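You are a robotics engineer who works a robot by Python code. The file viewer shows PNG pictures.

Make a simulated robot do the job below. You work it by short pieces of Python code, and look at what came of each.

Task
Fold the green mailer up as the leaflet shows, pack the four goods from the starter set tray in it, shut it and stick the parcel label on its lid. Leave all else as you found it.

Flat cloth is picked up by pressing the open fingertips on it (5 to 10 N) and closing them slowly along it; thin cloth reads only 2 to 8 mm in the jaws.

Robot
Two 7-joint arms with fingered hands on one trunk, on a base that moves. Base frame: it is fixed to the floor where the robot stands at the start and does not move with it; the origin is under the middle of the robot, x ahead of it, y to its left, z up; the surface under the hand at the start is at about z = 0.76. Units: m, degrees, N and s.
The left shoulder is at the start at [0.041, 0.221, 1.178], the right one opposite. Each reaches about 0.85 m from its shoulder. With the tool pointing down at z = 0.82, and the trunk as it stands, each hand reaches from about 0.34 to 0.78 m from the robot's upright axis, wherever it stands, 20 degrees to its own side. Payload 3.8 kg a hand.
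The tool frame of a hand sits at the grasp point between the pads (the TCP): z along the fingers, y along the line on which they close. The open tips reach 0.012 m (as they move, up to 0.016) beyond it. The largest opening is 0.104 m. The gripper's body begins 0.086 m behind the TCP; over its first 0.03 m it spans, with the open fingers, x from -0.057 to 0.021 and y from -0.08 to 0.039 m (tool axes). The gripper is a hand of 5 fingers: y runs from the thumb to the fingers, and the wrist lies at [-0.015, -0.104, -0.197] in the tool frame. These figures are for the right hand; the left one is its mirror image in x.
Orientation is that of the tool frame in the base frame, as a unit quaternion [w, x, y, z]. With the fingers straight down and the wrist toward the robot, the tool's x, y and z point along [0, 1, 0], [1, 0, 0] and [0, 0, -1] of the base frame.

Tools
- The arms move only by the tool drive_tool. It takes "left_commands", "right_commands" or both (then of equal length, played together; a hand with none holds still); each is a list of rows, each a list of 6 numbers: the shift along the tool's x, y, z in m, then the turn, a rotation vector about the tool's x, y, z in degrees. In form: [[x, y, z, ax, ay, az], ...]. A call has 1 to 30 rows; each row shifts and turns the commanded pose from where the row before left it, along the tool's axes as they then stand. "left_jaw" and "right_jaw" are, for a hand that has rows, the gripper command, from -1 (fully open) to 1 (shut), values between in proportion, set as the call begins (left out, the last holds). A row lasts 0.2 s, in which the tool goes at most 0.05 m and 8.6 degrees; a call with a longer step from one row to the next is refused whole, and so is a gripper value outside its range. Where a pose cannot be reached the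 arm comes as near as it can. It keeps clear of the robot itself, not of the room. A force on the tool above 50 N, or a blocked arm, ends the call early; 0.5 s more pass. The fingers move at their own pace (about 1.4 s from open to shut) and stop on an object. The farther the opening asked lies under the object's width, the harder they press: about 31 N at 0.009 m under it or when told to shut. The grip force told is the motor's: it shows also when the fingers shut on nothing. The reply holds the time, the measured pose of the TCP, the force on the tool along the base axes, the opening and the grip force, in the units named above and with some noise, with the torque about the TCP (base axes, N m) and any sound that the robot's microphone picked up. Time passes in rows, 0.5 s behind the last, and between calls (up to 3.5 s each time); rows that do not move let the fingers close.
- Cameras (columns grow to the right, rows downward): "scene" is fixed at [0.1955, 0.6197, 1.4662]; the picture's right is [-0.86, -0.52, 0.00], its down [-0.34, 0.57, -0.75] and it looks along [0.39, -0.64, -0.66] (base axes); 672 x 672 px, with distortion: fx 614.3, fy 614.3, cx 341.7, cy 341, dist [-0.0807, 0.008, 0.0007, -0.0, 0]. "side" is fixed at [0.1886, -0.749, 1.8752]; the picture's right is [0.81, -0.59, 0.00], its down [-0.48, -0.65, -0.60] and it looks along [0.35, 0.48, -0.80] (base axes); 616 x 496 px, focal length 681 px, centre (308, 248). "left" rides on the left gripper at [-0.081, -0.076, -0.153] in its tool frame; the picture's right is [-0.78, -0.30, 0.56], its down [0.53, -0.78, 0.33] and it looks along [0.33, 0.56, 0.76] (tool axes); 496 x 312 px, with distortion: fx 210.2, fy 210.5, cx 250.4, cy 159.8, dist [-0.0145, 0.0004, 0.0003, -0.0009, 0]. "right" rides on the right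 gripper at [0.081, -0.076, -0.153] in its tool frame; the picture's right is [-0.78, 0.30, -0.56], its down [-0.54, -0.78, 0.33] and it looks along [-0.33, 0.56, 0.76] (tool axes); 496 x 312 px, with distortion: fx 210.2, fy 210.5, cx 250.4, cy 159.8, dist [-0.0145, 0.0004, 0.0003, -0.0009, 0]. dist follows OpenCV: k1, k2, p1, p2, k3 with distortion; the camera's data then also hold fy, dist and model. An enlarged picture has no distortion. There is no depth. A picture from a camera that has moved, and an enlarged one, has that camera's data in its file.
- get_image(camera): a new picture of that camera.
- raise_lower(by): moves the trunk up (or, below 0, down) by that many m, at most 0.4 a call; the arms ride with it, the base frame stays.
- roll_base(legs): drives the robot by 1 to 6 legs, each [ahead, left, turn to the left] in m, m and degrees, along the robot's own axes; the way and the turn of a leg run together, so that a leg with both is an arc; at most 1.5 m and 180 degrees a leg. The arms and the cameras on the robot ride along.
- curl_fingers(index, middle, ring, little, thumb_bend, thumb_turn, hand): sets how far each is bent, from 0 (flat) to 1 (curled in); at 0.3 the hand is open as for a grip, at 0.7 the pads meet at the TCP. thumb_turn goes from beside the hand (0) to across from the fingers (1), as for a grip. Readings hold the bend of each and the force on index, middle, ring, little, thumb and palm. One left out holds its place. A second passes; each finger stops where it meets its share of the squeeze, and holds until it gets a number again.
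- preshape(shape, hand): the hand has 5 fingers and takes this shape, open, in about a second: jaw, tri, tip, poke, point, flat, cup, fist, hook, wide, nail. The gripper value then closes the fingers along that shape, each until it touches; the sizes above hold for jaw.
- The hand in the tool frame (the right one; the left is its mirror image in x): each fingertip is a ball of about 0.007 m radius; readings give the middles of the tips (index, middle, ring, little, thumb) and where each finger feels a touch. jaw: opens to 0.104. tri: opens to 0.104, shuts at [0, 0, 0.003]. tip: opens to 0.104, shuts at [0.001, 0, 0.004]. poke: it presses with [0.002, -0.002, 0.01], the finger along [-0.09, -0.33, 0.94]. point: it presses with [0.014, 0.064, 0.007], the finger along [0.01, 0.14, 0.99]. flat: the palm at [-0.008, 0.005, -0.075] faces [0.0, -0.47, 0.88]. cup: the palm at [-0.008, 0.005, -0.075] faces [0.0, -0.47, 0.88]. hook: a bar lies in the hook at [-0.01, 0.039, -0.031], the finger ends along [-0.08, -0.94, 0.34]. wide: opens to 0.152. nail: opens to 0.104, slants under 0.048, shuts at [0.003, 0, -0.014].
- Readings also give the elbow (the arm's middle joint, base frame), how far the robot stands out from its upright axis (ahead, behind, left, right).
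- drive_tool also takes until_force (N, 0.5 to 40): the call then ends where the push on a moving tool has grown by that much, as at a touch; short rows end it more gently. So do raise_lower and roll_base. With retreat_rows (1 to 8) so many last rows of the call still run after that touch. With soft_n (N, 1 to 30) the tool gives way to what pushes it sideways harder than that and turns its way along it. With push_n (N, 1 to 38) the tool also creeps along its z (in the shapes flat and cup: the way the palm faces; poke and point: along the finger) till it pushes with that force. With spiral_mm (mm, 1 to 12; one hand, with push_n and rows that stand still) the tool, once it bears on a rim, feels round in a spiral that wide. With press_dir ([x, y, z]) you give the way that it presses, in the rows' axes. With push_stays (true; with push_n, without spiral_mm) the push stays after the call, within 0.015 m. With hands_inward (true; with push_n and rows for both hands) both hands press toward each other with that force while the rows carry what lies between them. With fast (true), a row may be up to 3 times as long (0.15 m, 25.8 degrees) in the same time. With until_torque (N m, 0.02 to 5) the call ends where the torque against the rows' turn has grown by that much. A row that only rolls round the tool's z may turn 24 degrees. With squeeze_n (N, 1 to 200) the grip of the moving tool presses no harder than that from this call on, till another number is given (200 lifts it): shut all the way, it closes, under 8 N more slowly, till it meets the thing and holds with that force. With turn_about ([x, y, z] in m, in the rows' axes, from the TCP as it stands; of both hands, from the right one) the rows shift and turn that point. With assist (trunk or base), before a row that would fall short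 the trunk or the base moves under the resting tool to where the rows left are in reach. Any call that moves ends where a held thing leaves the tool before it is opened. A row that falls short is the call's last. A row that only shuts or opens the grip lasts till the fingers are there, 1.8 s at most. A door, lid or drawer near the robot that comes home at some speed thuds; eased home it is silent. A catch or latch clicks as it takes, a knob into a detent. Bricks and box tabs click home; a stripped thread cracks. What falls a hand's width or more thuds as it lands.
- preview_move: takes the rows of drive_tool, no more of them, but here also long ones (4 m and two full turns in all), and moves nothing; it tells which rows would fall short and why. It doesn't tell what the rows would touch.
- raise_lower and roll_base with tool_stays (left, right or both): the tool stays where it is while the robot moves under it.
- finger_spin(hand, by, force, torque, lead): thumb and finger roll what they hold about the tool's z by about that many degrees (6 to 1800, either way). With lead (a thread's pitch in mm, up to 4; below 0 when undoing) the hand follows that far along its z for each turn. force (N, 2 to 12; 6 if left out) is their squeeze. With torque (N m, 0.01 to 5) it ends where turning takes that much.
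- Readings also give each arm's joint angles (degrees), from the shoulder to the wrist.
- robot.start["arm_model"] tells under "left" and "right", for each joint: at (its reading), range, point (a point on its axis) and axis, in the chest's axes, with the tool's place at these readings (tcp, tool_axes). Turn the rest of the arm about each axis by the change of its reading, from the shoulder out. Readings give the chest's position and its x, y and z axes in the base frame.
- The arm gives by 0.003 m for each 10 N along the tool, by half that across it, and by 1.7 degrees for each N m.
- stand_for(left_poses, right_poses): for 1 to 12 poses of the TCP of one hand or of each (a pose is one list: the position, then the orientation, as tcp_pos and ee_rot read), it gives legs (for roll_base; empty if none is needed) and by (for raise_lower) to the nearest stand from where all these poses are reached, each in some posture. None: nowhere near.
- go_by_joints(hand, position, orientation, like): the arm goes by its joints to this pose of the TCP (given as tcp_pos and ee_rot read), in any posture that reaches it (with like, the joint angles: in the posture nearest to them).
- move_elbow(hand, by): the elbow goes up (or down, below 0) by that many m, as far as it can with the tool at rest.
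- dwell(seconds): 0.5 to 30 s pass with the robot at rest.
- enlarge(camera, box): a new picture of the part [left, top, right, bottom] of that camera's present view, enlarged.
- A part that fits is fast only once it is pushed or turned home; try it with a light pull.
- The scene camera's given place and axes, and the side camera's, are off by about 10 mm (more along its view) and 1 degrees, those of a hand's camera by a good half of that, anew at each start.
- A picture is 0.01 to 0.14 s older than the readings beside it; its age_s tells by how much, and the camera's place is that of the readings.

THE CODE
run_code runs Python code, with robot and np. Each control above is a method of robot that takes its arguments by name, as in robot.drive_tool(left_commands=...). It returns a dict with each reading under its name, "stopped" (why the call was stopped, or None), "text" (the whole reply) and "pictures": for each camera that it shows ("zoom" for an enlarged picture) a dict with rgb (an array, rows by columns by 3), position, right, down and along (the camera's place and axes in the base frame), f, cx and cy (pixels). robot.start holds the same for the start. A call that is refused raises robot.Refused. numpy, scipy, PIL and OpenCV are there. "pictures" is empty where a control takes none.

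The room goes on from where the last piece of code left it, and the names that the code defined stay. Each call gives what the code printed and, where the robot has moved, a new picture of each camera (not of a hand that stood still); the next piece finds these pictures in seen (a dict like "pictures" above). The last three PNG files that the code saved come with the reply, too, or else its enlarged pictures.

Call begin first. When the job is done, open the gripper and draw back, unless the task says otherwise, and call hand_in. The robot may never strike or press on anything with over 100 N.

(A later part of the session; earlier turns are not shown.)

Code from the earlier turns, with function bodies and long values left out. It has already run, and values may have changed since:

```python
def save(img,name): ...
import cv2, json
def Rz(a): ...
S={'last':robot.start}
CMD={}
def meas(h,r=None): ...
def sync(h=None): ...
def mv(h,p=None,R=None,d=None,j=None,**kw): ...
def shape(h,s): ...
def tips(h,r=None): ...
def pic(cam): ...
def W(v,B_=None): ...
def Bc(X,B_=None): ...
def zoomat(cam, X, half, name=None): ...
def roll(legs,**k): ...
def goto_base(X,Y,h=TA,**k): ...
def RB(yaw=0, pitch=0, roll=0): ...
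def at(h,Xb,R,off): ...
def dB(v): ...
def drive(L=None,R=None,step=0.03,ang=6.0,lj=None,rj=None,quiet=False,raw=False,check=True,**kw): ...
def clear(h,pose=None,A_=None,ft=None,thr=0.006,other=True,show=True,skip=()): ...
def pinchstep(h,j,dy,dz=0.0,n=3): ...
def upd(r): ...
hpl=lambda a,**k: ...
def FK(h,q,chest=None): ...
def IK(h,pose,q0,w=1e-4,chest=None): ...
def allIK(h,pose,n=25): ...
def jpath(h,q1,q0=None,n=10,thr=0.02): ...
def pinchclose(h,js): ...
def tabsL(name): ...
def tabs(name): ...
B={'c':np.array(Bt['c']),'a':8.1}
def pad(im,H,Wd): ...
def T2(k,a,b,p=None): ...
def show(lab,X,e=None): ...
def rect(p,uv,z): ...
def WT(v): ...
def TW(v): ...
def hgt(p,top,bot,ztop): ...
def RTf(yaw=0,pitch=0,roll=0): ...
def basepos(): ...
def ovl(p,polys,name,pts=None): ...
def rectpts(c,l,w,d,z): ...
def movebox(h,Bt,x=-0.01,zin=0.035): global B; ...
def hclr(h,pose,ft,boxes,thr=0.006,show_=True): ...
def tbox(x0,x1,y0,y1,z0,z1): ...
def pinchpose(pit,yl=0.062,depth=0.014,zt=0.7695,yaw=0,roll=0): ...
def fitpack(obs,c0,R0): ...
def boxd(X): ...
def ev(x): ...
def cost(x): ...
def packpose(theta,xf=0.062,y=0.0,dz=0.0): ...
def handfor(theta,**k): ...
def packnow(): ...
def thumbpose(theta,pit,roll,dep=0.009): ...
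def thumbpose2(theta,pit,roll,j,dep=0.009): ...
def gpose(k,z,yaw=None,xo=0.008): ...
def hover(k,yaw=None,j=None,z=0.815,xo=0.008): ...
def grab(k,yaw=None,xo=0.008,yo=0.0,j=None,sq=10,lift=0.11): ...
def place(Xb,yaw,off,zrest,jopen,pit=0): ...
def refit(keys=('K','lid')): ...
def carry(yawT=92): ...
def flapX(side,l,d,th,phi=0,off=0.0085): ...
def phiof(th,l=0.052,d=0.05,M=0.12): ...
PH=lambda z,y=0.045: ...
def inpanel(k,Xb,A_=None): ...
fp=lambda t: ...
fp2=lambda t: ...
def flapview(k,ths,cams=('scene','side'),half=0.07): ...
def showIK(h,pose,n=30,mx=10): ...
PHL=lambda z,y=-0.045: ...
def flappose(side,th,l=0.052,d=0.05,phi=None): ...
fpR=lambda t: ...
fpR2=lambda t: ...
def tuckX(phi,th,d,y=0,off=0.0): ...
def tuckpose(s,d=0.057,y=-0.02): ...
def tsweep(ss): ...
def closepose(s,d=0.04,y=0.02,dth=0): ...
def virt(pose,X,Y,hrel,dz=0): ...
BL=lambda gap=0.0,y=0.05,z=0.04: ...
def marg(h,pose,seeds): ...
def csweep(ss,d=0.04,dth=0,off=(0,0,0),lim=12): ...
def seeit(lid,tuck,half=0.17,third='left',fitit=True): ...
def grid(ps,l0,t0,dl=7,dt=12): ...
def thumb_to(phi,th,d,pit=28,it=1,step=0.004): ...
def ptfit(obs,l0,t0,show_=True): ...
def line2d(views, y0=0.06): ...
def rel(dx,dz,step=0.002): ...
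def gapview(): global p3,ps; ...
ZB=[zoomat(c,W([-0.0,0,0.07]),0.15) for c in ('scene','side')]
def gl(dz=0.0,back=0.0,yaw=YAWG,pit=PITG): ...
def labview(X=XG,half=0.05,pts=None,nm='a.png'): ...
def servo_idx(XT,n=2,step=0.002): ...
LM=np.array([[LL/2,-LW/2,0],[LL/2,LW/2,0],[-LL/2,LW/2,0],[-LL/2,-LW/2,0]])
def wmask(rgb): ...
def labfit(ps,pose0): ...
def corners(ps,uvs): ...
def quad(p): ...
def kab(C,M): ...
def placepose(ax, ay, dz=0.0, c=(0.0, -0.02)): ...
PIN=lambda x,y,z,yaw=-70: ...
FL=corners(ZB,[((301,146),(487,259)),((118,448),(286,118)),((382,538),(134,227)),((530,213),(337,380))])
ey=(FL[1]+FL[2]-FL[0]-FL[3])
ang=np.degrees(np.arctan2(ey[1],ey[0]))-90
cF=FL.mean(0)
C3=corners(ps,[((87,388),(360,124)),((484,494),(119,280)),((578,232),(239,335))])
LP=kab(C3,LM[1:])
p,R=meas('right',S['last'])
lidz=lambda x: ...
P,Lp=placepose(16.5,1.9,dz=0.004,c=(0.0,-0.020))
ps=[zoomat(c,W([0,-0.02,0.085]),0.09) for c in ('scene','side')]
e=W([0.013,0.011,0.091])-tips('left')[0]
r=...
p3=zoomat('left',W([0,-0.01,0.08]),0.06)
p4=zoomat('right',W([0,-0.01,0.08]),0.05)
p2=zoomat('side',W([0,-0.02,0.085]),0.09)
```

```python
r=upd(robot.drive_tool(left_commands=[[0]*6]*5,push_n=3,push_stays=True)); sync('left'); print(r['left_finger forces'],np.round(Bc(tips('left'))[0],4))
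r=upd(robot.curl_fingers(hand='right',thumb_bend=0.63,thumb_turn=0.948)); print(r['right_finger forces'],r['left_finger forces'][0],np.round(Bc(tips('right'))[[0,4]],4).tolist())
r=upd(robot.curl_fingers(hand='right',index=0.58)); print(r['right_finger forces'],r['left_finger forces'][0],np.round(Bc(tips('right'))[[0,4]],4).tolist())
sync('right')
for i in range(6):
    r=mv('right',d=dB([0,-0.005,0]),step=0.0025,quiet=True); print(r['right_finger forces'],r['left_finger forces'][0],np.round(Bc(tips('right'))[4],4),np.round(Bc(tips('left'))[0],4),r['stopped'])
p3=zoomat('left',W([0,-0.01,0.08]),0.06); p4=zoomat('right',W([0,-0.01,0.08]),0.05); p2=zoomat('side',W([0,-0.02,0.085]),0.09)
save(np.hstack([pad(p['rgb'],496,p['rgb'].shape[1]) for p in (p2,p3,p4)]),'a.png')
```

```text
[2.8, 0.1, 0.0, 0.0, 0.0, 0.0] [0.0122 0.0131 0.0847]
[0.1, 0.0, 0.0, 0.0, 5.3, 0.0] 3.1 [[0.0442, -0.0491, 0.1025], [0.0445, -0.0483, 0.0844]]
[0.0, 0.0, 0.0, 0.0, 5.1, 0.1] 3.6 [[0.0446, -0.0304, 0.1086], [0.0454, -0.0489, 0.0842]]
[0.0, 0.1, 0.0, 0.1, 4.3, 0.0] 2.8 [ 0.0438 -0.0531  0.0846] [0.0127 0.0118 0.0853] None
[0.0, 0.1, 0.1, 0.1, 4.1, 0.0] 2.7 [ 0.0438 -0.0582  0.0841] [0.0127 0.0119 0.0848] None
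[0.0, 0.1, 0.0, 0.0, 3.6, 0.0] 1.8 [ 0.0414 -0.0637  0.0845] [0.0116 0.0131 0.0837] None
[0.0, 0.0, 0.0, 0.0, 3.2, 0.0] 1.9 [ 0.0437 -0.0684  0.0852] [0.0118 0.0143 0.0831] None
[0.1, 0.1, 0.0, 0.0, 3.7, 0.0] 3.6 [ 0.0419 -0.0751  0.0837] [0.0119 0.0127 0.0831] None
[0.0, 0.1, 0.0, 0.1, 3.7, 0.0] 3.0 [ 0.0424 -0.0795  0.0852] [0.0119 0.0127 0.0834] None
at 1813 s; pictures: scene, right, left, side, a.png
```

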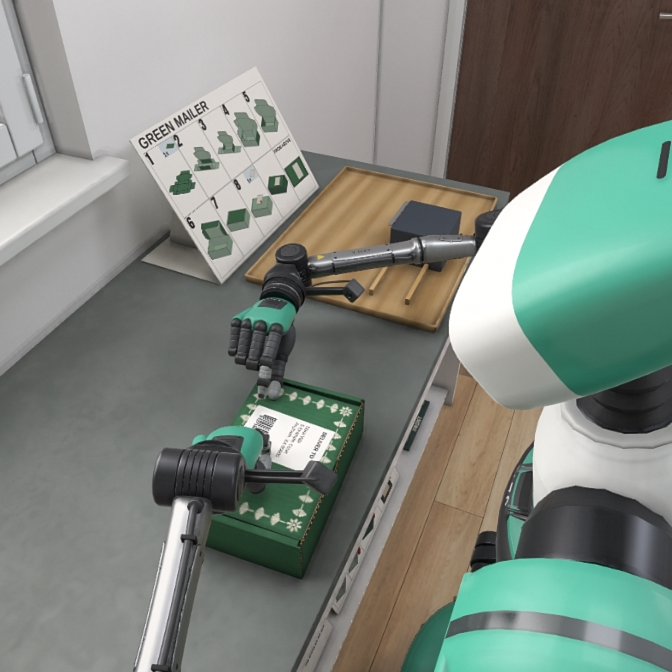

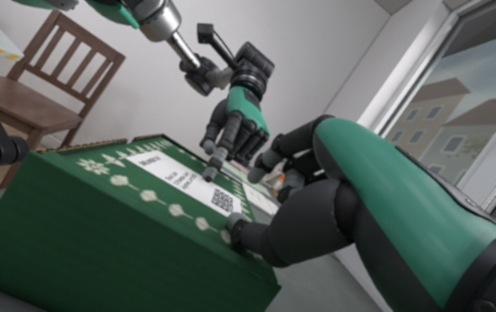

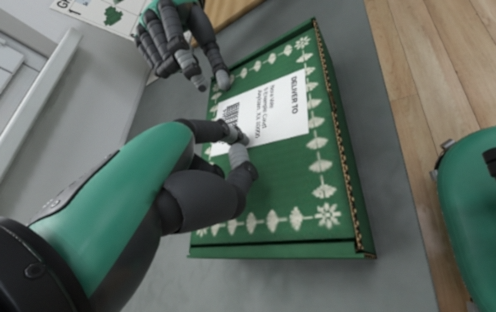

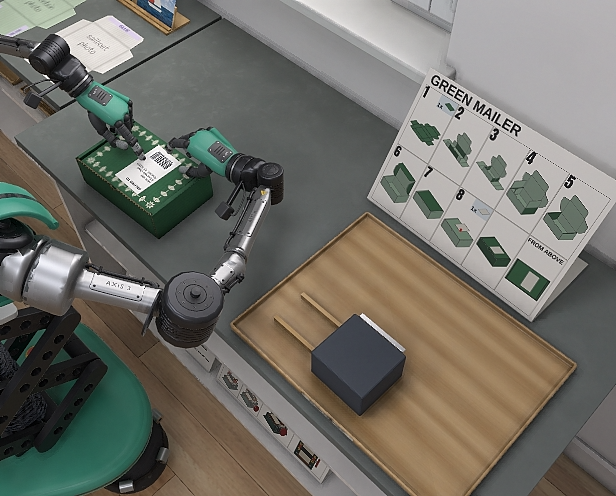

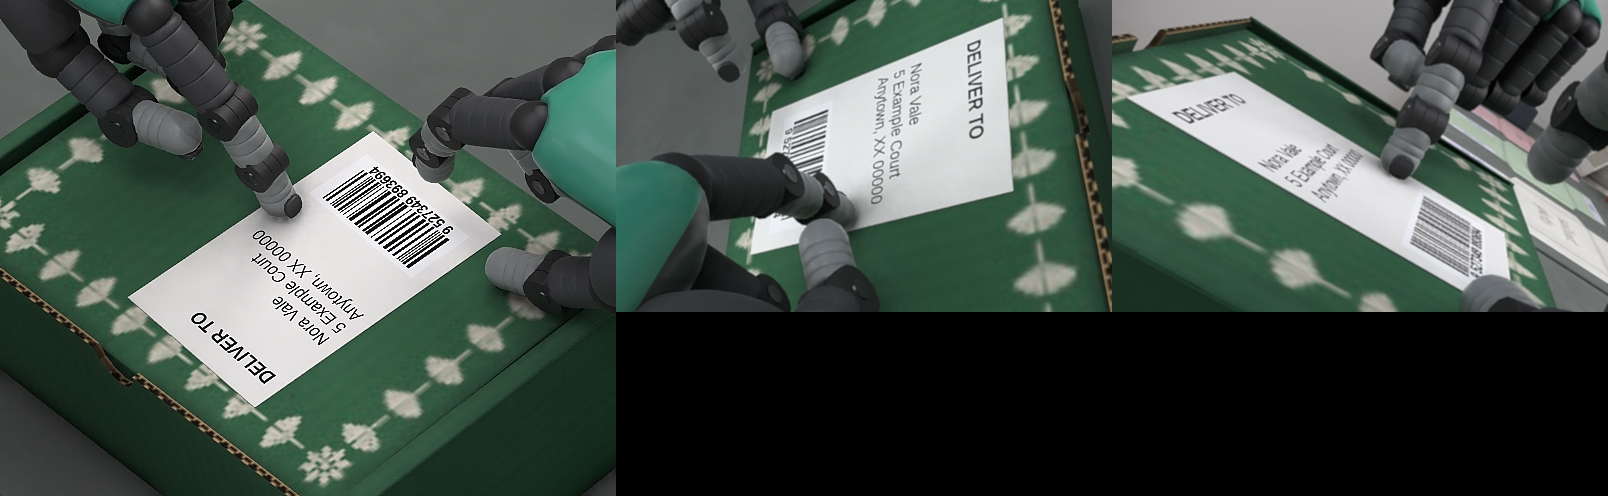

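```python
mv('right',d=dB([0,-0.005,0.02]),step=0.005,quiet=True)
drive(R=[(CMD['right'][0]+dB([-0.02,-0.12,0.07]),CMD['right'][1])],step=0.025,quiet=True); sync('right')
def pressat(x,y,n=10,first=False):
    off=np.array(S['last']['left_fingertips'][0])
    z=lidz(x)+0.0073
    if not first:
        P=at('left',[x,y,z+0.008],RB(-70,-4),off)
        drive(L=[P],step=0.015,quiet=True)
        drive(L=[(P[0]-[0,0,0.0075],P[1])],step=0.003,quiet=True)
    r=upd(robot.drive_tool(left_commands=[[0]*6]*9,push_n=n)); sync('left')
    print(np.round(Bc(tips('left'))[0],4),r['left_finger forces'],np.round(np.array(r['left_force'])@Rz(B['a']),1),r['stopped'] or '')
    mv('left',d=[0,0,0.014],step=0.005,quiet=True); sync('left')
pressat(0.012,0.012,8,first=True)
pressat(0,-0.020,12)
p3=zoomat('left',W([0,-0.01,0.08]),0.06); p2=zoomat('side',W([0,-0.02,0.085]),0.09)
save(np.hstack([pad(p['rgb'],496,p['rgb'].shape[1]) for p in (p2,p3)]),'a.png')
```

```text
[0.0134 0.0123 0.0814] [7.2, 0.0, 0.1, 0.1, 0.0, 0.0] [-0.3  2.1  7.2] 
[ 0.0006 -0.0206  0.0819] [10.5, 0.1, 0.0, 0.1, 0.0, 0.0] [-0.2  3.3  9.9]
at 1824 s; pictures: scene, right, left, side, a.png
```

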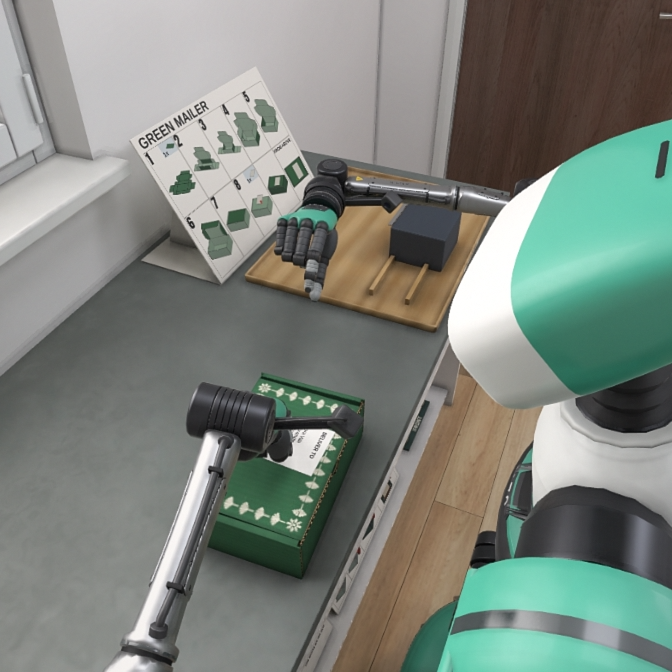

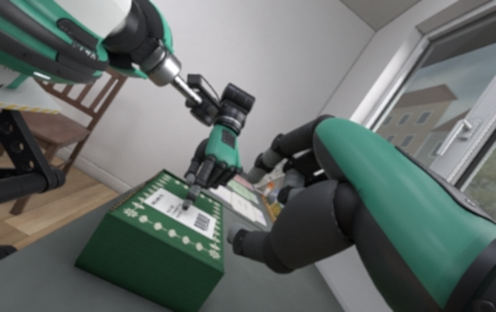

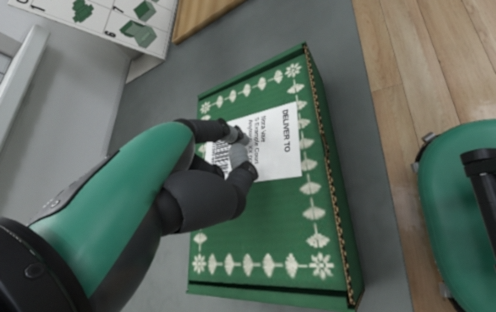

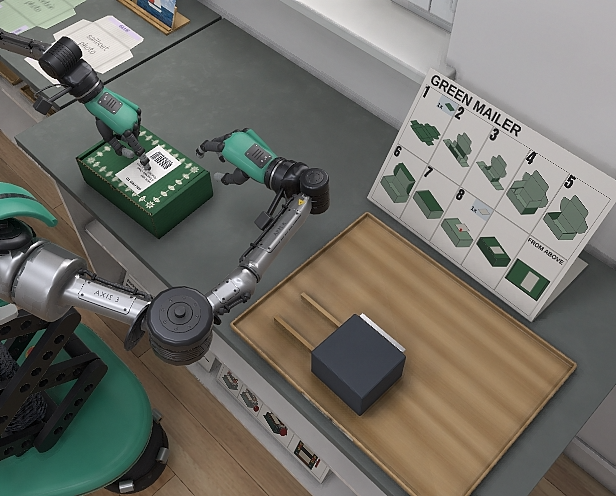

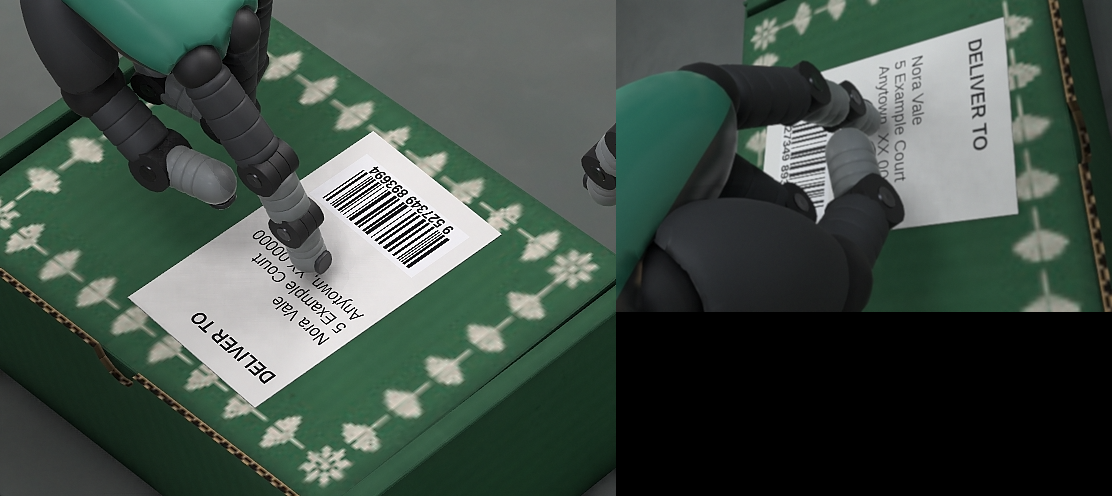

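```python
mv('left',d=[0,0,0.01],quiet=True)
goto_base(0.055,0.19); sync()
for x,y in ((-0.044,-0.020),(-0.044,0.006),(0,0.006),(0.044,0.006),(0.044,-0.020),(0.044,-0.046),(0,-0.046),(-0.044,-0.046),(-0.02,-0.020),(0.02,-0.020)):
    pressat(x,y,10)
mv('left',d=dB([0,0.03,0.04]),step=0.02,quiet=True)
drive(L=[PIN(-0.02,0.24,0.19)],step=0.035); sync('left')
ZE=[zoomat(c,W([0,0,0.07]),0.15) for c in ('scene','side')]
save(np.hstack([pad(p['rgb'],672,p['rgb'].shape[1]) for p in ZE]),'a.png')
```

```text
base [0.029, 0.199, 8.3] None
[-0.0445 -0.021   0.0807] [8.8, 0.1, 0.0, 0.1, 0.0, 0.1] [-1.1  3.7  8.9] 
[-0.0448  0.0016  0.0787] [9.3, 0.0, 0.0, 0.0, 0.0, 0.0] [-1.4  2.7  8.9] 
[-0.      0.0065  0.0803] [8.8, 0.1, 0.0, 0.1, 0.1, 0.1] [-0.5  2.7  8.1] 
[0.0444 0.0055 0.0829] [10.2, 0.0, 0.0, 0.0, 0.0, 0.0] [-0.8  3.5  9.9] 
[ 0.046  -0.0209  0.0829] [8.9, 0.0, 0.0, 0.1, 0.0, 0.0] [-0.7  3.3  8.5] 
[ 0.0425 -0.0454  0.0832] [9.5, 0.1, 0.0, 0.0, 0.0, 0.0] [-0.2  3.6  9.4] 
[-0.0005 -0.0478  0.0807] [9.7, 0.0, 0.0, 0.0, 0.0, 0.0] [-0.6  1.8  9.8] 
[-0.0436 -0.0477  0.0792] [8.7, 0.0, 0.0, 0.0, 0.0, 0.0] [-0.9  1.9  7.7] 
[-0.0206 -0.0239  0.0817] [10.8, 0.0, 0.1, 0.0, 0.0, 0.0] [-1.8  4.  10. ] 
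[ 0.0201 -0.0202  0.0836] [9.7, 0.1, 0.0, 0.1, 0.0, 0.0] [ 0.2  2.4 10.1] 
L box [-30.1 304.9 186.8] err [-1.4 -0.5 -0.5] 0.5d Fbox [-0.2 -0.3  0.2] w 0.0002 ff [0.0, 0.0, 0.0, 0.0, 0.0, 0.0]
at 1878 s; pictures: scene, right, left, side, a.png
```

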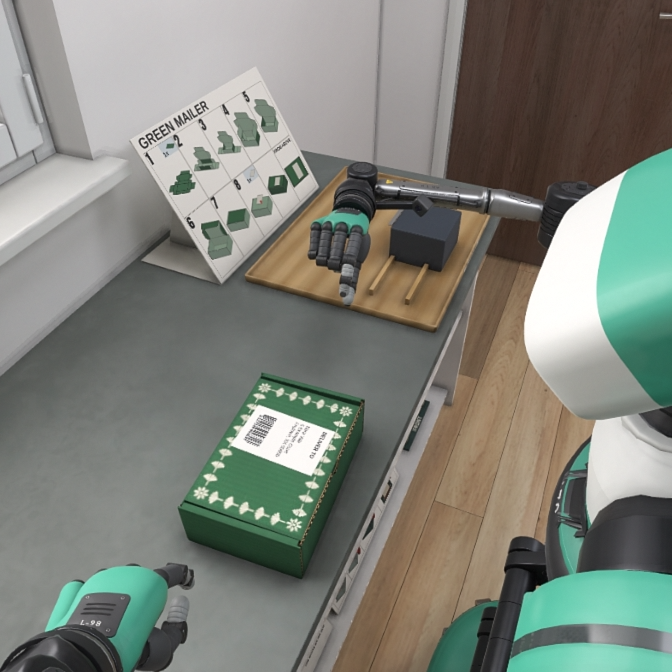

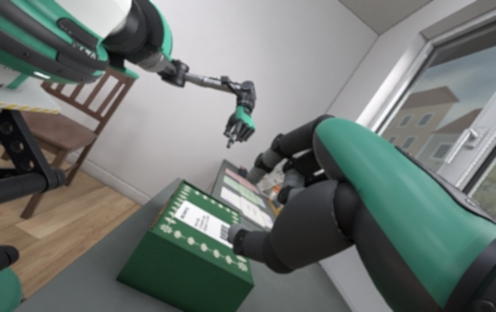

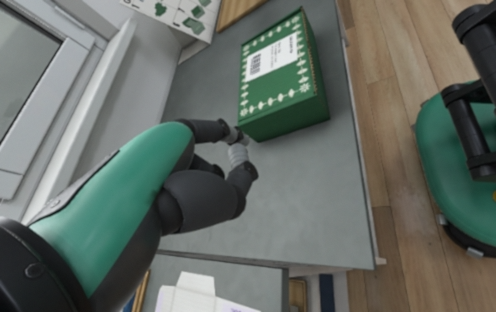

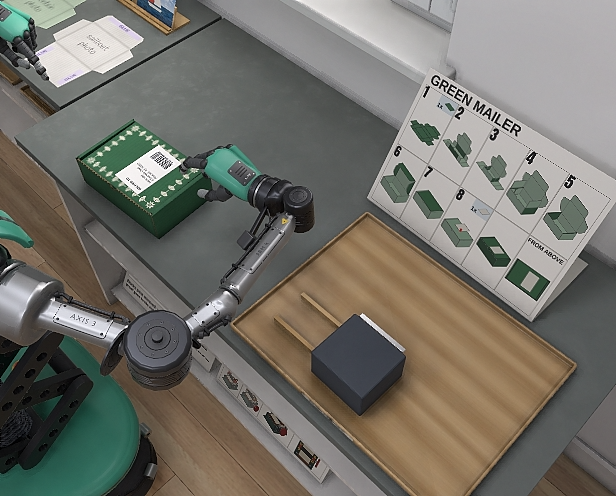

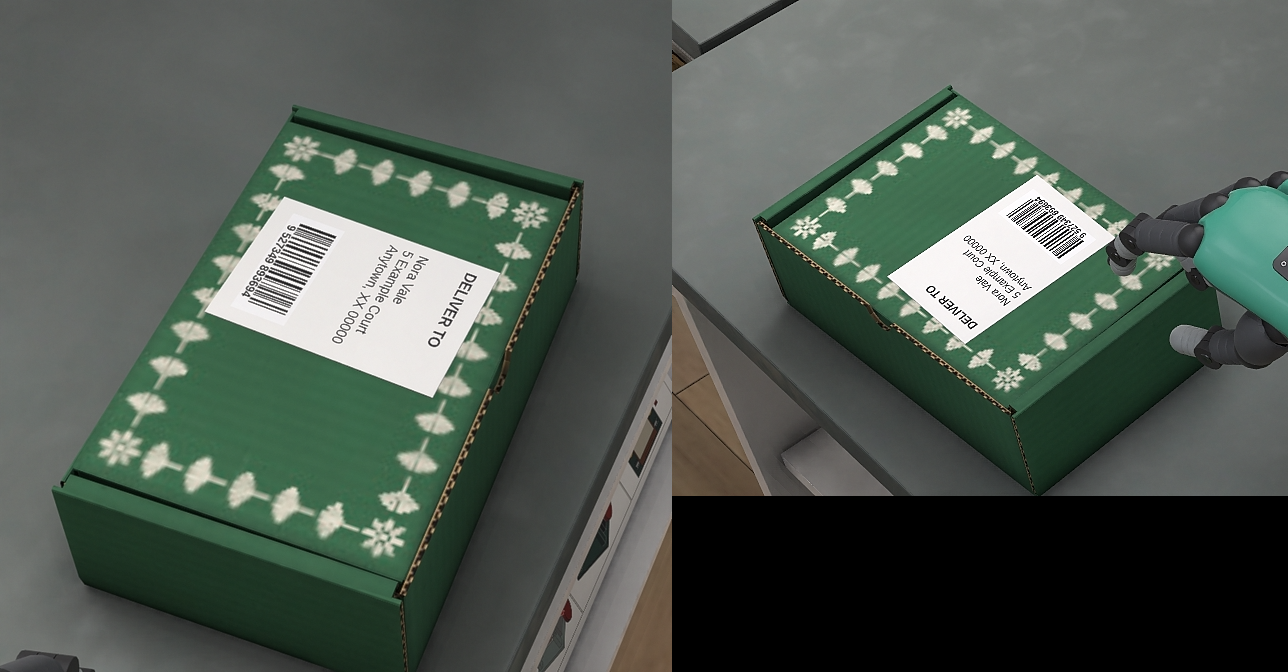

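```python
drive(R=[(CMD['right'][0]+dB([-0.05,-0.08,0.03]),CMD['right'][1])],step=0.025,quiet=True); sync('right')
ZE=[zoomat(c,W([0,0,0.07]),0.15) for c in ('scene','side')]
off=np.array(S['last']['left_fingertips'][0]); P=at('left',[0,-0.024,lidz(0)+0.0073+0.008],RB(-70,-4),off)
drive(L=[(P[0]+[0,0,0.03],P[1]),P],step=0.025,quiet=True); sync('left')
for i in range(12):
    r=mv('left',d=[0,0,-0.0013],step=0.002,quiet=True)
    if r['left_finger forces'][0]>1.3: break
print(r['left_finger forces'],np.round(Bc(tips('left'))[0],4))
for i in range(4):
    r=mv('left',d=dB([0,0.003,0]),step=0.0015,quiet=True); print(r['left_finger forces'][0],np.round(np.array(r['left_force'])@Rz(B['a']),1),np.round(Bc(tips('left'))[0],4))
mv('left',d=[0,0,0.02],step=0.006,quiet=True)
drive(L=[PIN(-0.02,0.24,0.19)],step=0.035,quiet=True); sync('left')
ZF=[zoomat(c,W([0,0,0.07]),0.15) for c in ('scene','side')]
print([quad(p).tolist() for p in ZE]); print([quad(p).tolist() for p in ZF])
dimg=[np.clip(np.abs(a['rgb'].astype(int)-b['rgb'].astype(int))*3,0,255).astype(np.uint8) for a,b in zip(ZE,ZF)]
save(np.hstack([ZF[0]['rgb'],dimg[0],pad(dimg[1],672,616)]),'a.png')
```

```text
[1.8, 0.0, 0.0, 0.1, 0.0, 0.0] [ 0.0007 -0.0265  0.0821]
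2.2 [-0.9 -1.5  1.2] [-0.002  -0.0234  0.0825]
3.0 [-0.2 -1.8  2.9] [-0.0008 -0.0212  0.0808]
2.9 [ 0.6 -1.9  3.2] [-0.0022 -0.0167  0.0822]
2.6 [-0.  -0.5  1.7] [-0.002  -0.0143  0.0826]
[[[195.0, 292.0], [262.0, 194.0], [515.0, 286.0], [469.0, 392.0]], [[454.0, 221.0], [287.0, 347.0], [206.0, 298.0], [364.0, 175.0]]]
[[[195.0, 292.0], [262.0, 194.0], [515.0, 286.0], [469.0, 392.0]], [[454.0, 221.0], [287.0, 347.0], [206.0, 298.0], [364.0, 175.0]]]
at 1893 s; pictures: scene, right, left, side, a.png
```

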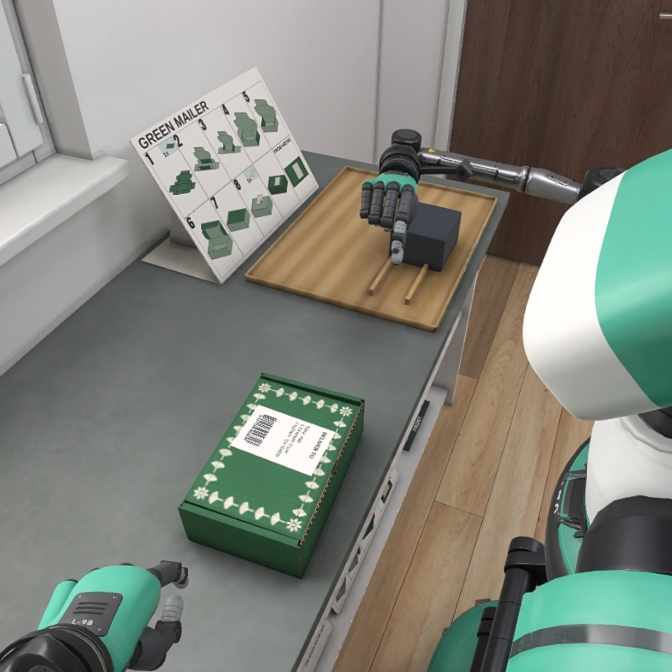

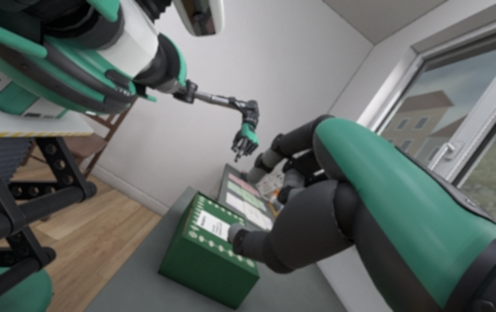

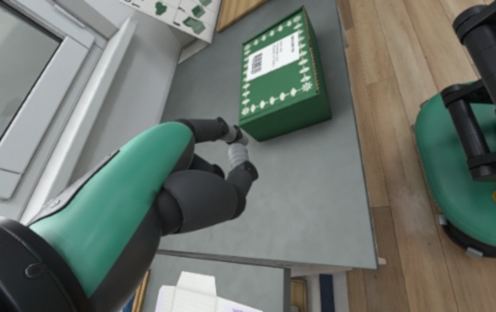

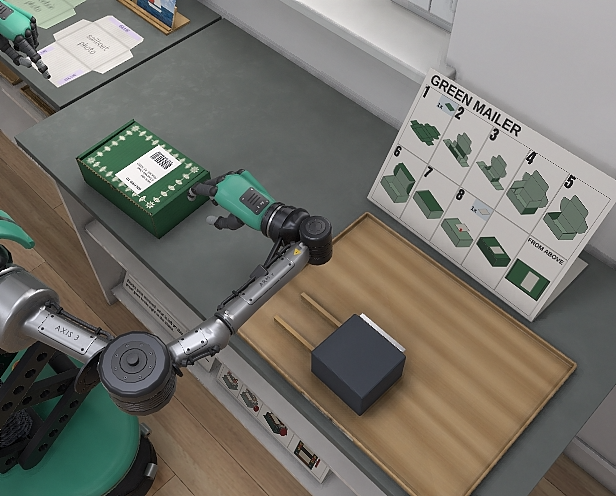

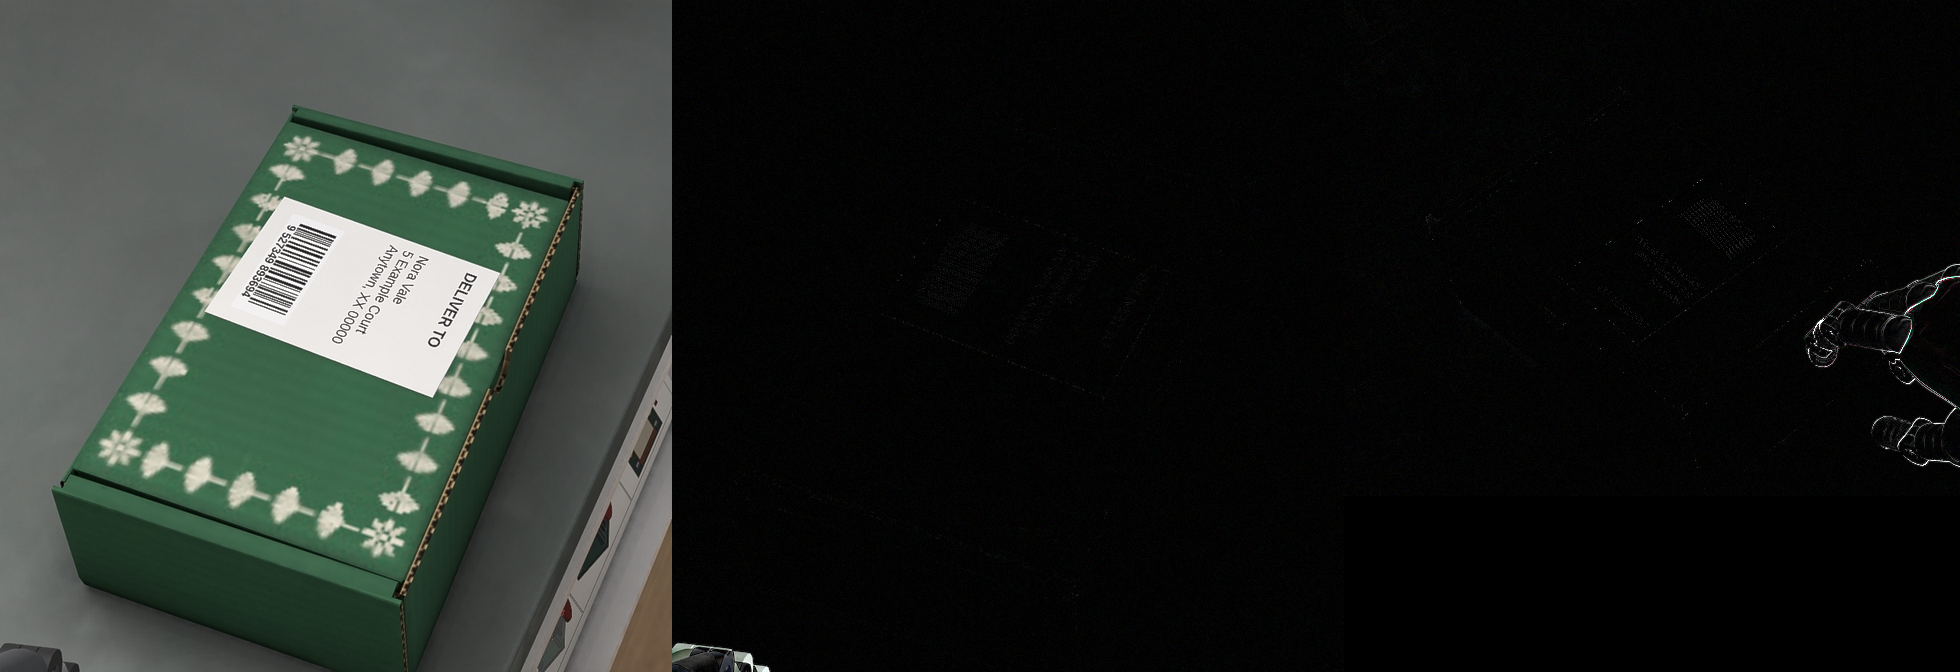

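```python
off=np.array(S['last']['left_fingertips'][0]); RW=RB(-70,-4)
Q=lambda x,y,dz=0:at('left',[x,y,lidz(x)+0.0073+dz],RW,off)
drive(L=[Q(-0.047,0.008,0.04),Q(-0.047,0.008,0.008)],step=0.025,quiet=True); sync('left')
drive(L=[Q(-0.047,0.008,0.0)],step=0.003,quiet=True)
r=upd(robot.drive_tool(left_commands=[[0]*6]*4,push_n=5)); sync('left')
def stroke(x,y):
    cur=Bc(tips('left'))[0]; d=dB([x-cur[0],y-cur[1],0.0333*(x-cur[0])])
    r=drive(L=[(CMD['left'][0]+d,CMD['left'][1])],step=0.006,quiet=True,push_n=5)
    print(np.round(Bc(tips('left'))[0],4),r['left_finger forces'][0],np.round(np.array(r['left_force'])@Rz(B['a']),1),r['stopped'] or '')
    return r
stroke(0.047,0.008)
z=zoomat('side',W([0,0,0.07]),0.15); sh=cv2.phaseCorrelate(*[np.float32(cv2.cvtColor(p['rgb'],cv2.COLOR_RGB2GRAY)[330:470,250:420]) for p in (ZF[1],z)]); print('shift px',sh)
if np.hypot(*sh[0])<12:
    for x,y in ((0.047,-0.011),(-0.047,-0.011),(-0.047,-0.030),(0.047,-0.030),(0.047,-0.049),(-0.047,-0.049)):
        if stroke(x,y)['stopped']: break
mv('left',d=[0,0,0.014],step=0.005,quiet=True); sync('left')
pressat(0,-0.020,16)
mv('left',d=dB([0,0.03,0.04]),step=0.02,quiet=True)
drive(L=[PIN(-0.02,0.24,0.19)],step=0.035,quiet=True); sync('left')
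ZG=[zoomat(c,W([0,0,0.07]),0.15) for c in ('scene','side')]
save(np.hstack([pad(p['rgb'],672,p['rgb'].shape[1]) for p in ZG]),'a.png')
```

```text
[0.0446 0.0071 0.0819] 4.8 [-2.9 -0.   5. ] 
shift px ((0.10866068850582167, -0.1401293108272057), 0.9881067808763481)
[ 0.0506 -0.0094  0.0827] 3.1 [-0.2  1.4  4.1] 
[-0.0477 -0.0107  0.0801] 4.6 [1.2 0.7 4.5] 
[-0.0481 -0.0283  0.0804] 2.8 [0.1 1.9 2.2] 
[ 0.0446 -0.0303  0.0821] 5.4 [-2.7  0.1  4.9] 
[ 0.0475 -0.0484  0.0837] 4.4 [-0.6  1.5  4.6] 
[-0.0441 -0.0495  0.0808] 4.9 [2.  1.4 5. ] 
[-0.0002 -0.0227  0.0821] [14.9, 0.0, 0.1, 0.0, 0.0, 0.0] [-1.9  5.1 15.5]
at 1926 s; pictures: scene, left, side, a.png
```

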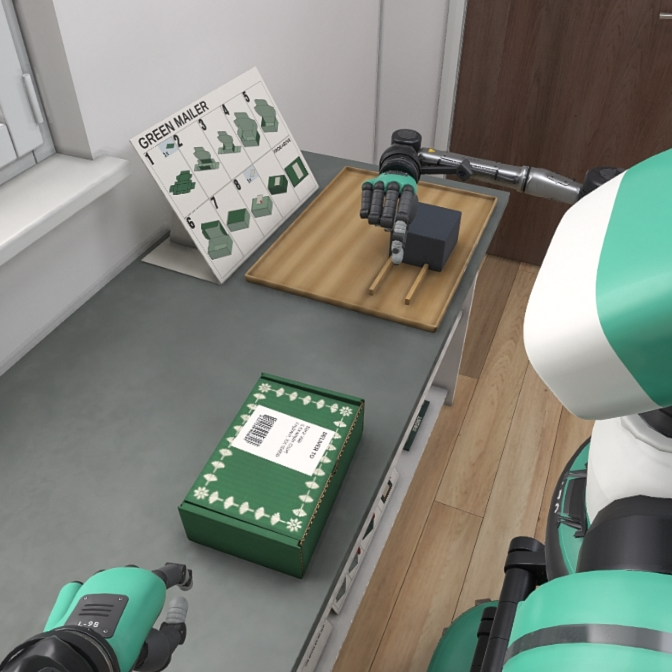

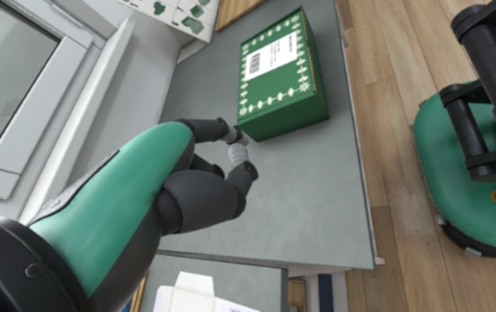

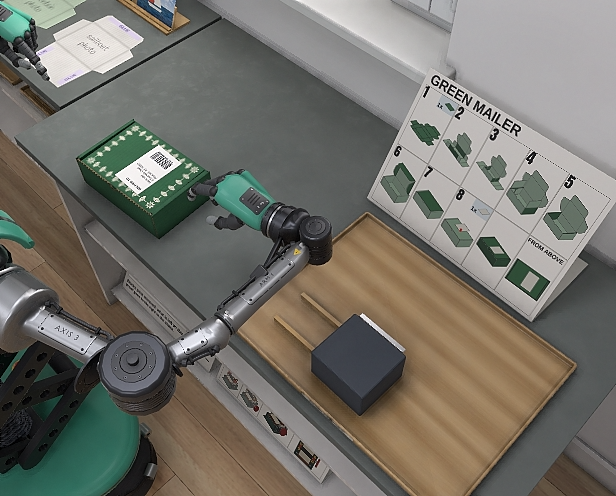

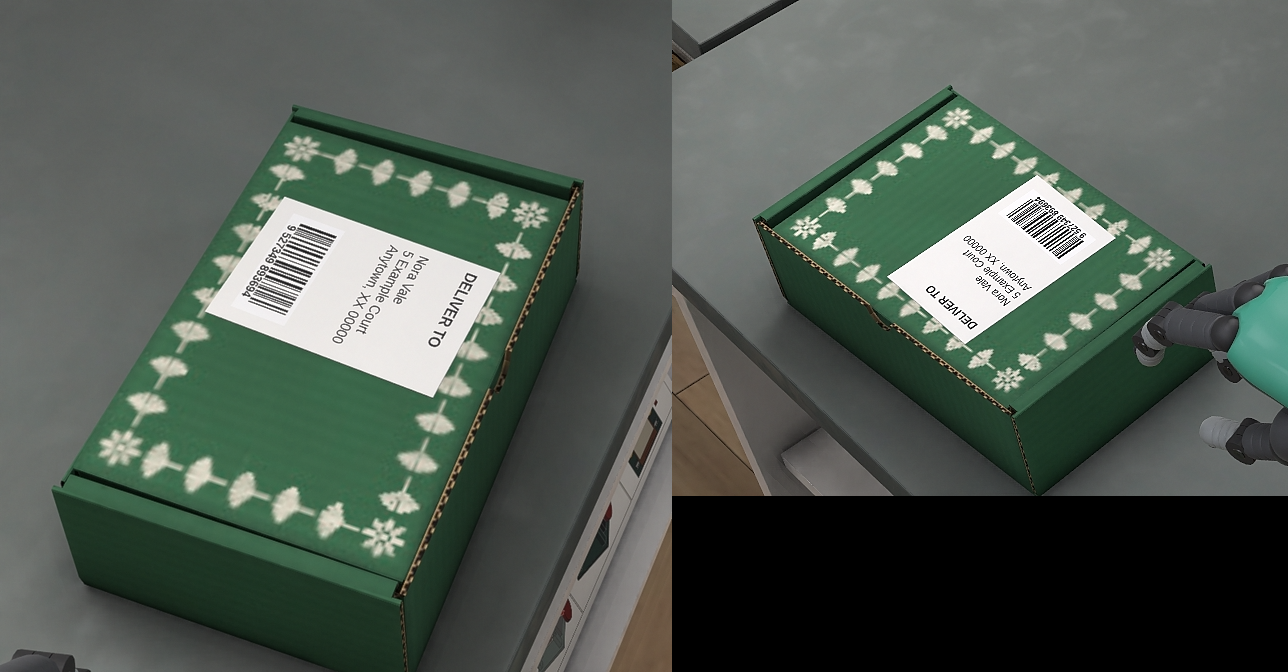

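```python
roll([[-0.25,0,0]]); sync()
shape('left','jaw'); shape('right','jaw')
r=upd(robot.drive_tool(left_commands=[[0]*6]*3,right_commands=[[0]*6]*3,left_jaw=-1.0,right_jaw=-1.0))
r=upd(robot.dwell(seconds=30))
ZH=[zoomat(c,W([0,0,0.07]),0.15) for c in ('scene','side')]
d0=np.clip(np.abs(ZG[0]['rgb'].astype(int)-ZH[0]['rgb'].astype(int))*3,0,255).astype(np.uint8)
C4=corners(ZH,[((284,197),(443,236)),((205,312),(364,175)),((433,397),(216,276)),((500,272),(295,345))])
print('label in box frame',np.round(Bc(C4),4).tolist(),np.round(Bc(C4).mean(0),4))
save(np.hstack([ZH[0]['rgb'],pad(ZH[1]['rgb'],672,616),d0]),'a.png')
ims=[]
for c in ('scene','side'):
    a=robot.start['pictures'][c]['rgb']; b=pic(c)['rgb']
    ims.append(pad(((a.astype(int)+b.astype(int))//2).astype(np.uint8),672,a.shape[1]))
save(np.hstack(ims),'b.png')
print(r['left_width'],r['right_width'],np.round(WT(r['left_tcp_pos']),2),np.round(WT(r['right_tcp_pos']),2))
```

```text
base [-0.2192, 0.161, 7.8] None
left jaw bend [0.3, 0.33, 0.34, 0.42, 0.36, 0.98] tips [[-0.0073, 0.0594, 0.0028], [0.0105, 0.0558, 0.004], [0.027, 0.0548, 0.0011], [0.0442, 0.0451, -0.0134], [-0.0017, -0.056, 0.0015]]
right jaw bend [0.3, 0.36, 0.34, 0.41, 0.35, 0.98] tips [[0.0061, 0.0587, 0.0033], [-0.0118, 0.0511, 0.0045], [-0.0275, 0.0541, 0.0008], [-0.0417, 0.0478, -0.0143], [0.0004, -0.0572, 0.0024]]
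[0.5973 0.1083 0.8385] 0.0004
[0.5963 0.1837 0.8382] 0.0
[0.4832 0.1823 0.8347] 0.0004
[0.4842 0.1057 0.8336] 0.0001
label in box frame [[0.0559, -0.0598, 0.0785], [0.0598, 0.0156, 0.0782], [-0.0531, 0.0216, 0.0747], [-0.0571, -0.0549, 0.0736]] [ 0.0014 -0.0194  0.0762]
0.0988 0.0979 [0.24 0.47 0.95] [ 0.24 -0.12  0.98]
at 1962 s; pictures: scene, right, left, side, a.png, b.png
```

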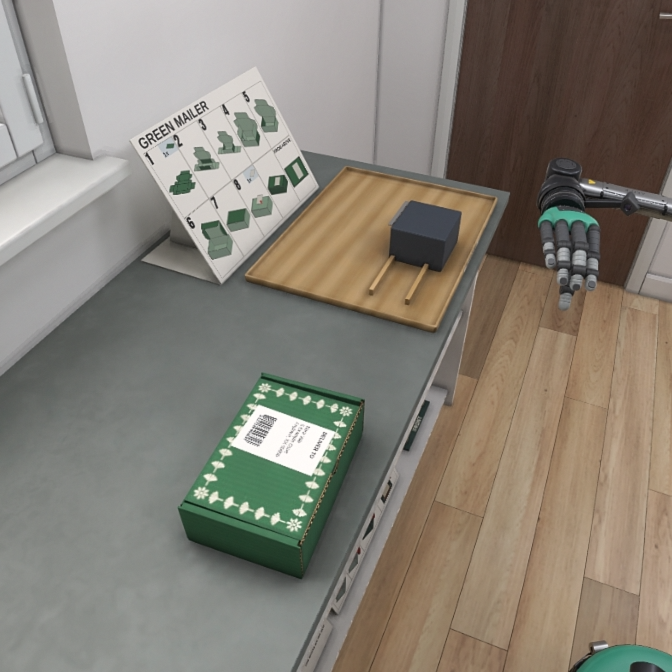

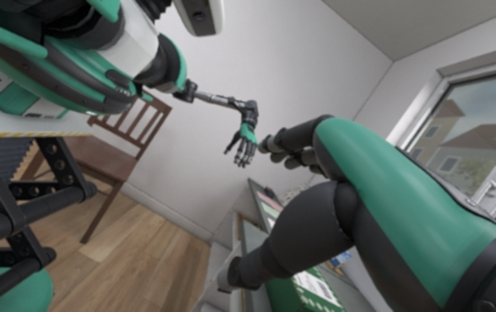

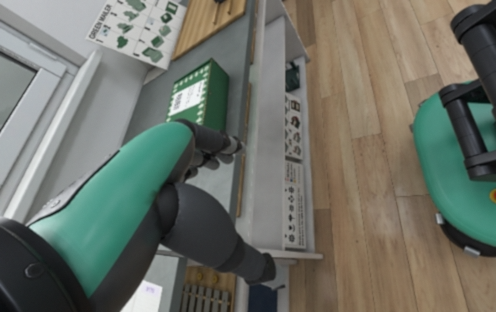

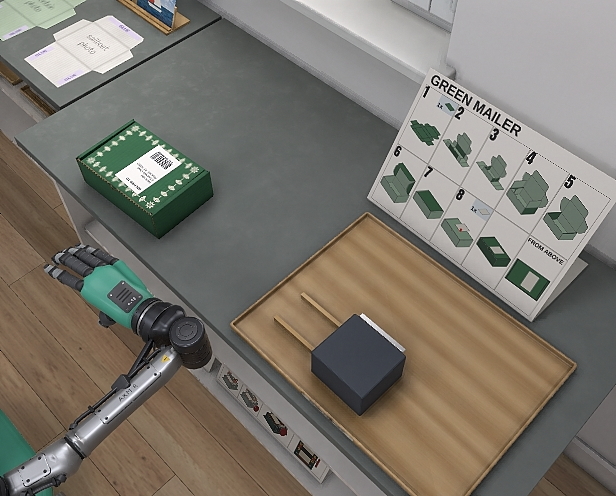

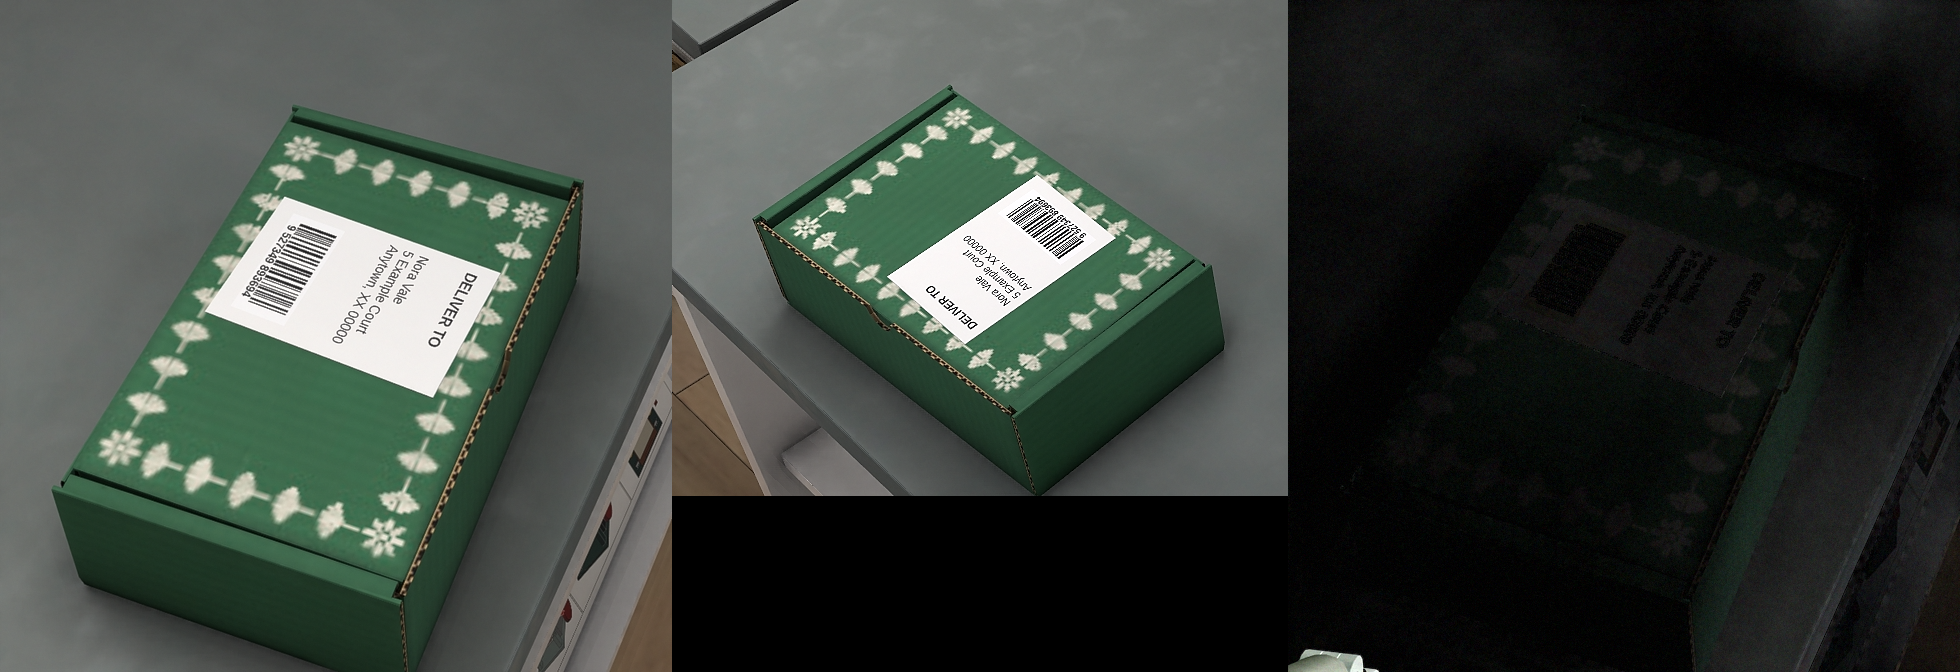

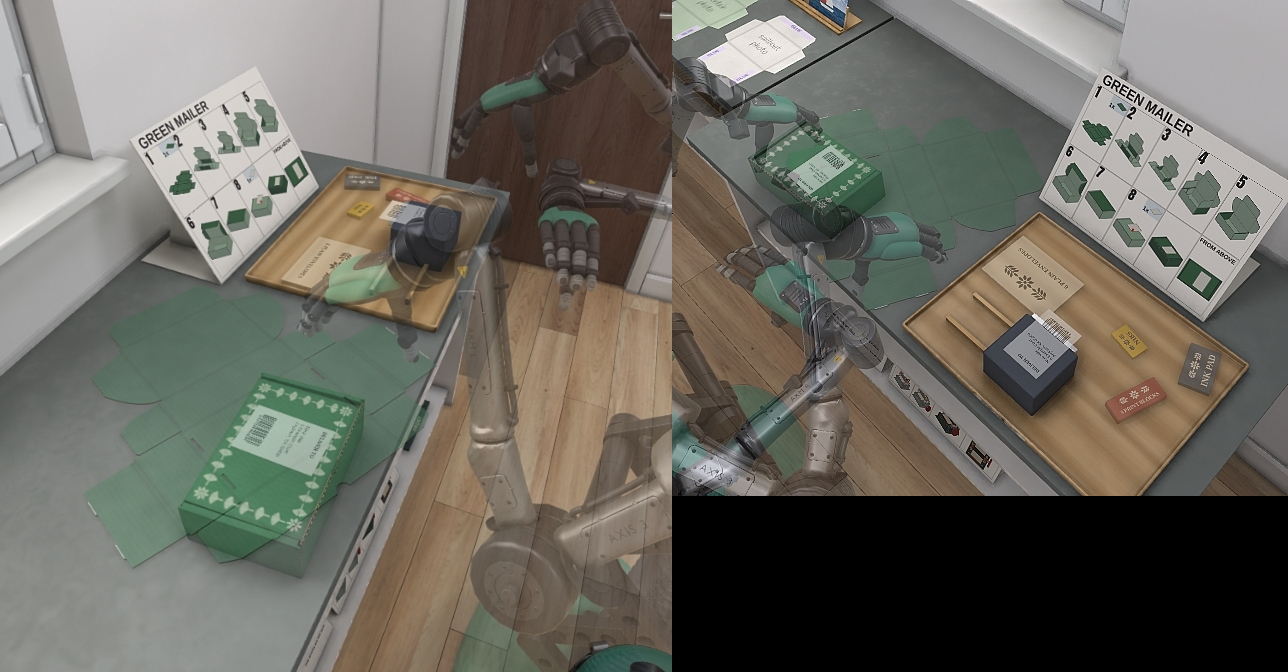

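Request:
hand_in()

```text
Handed in.
```

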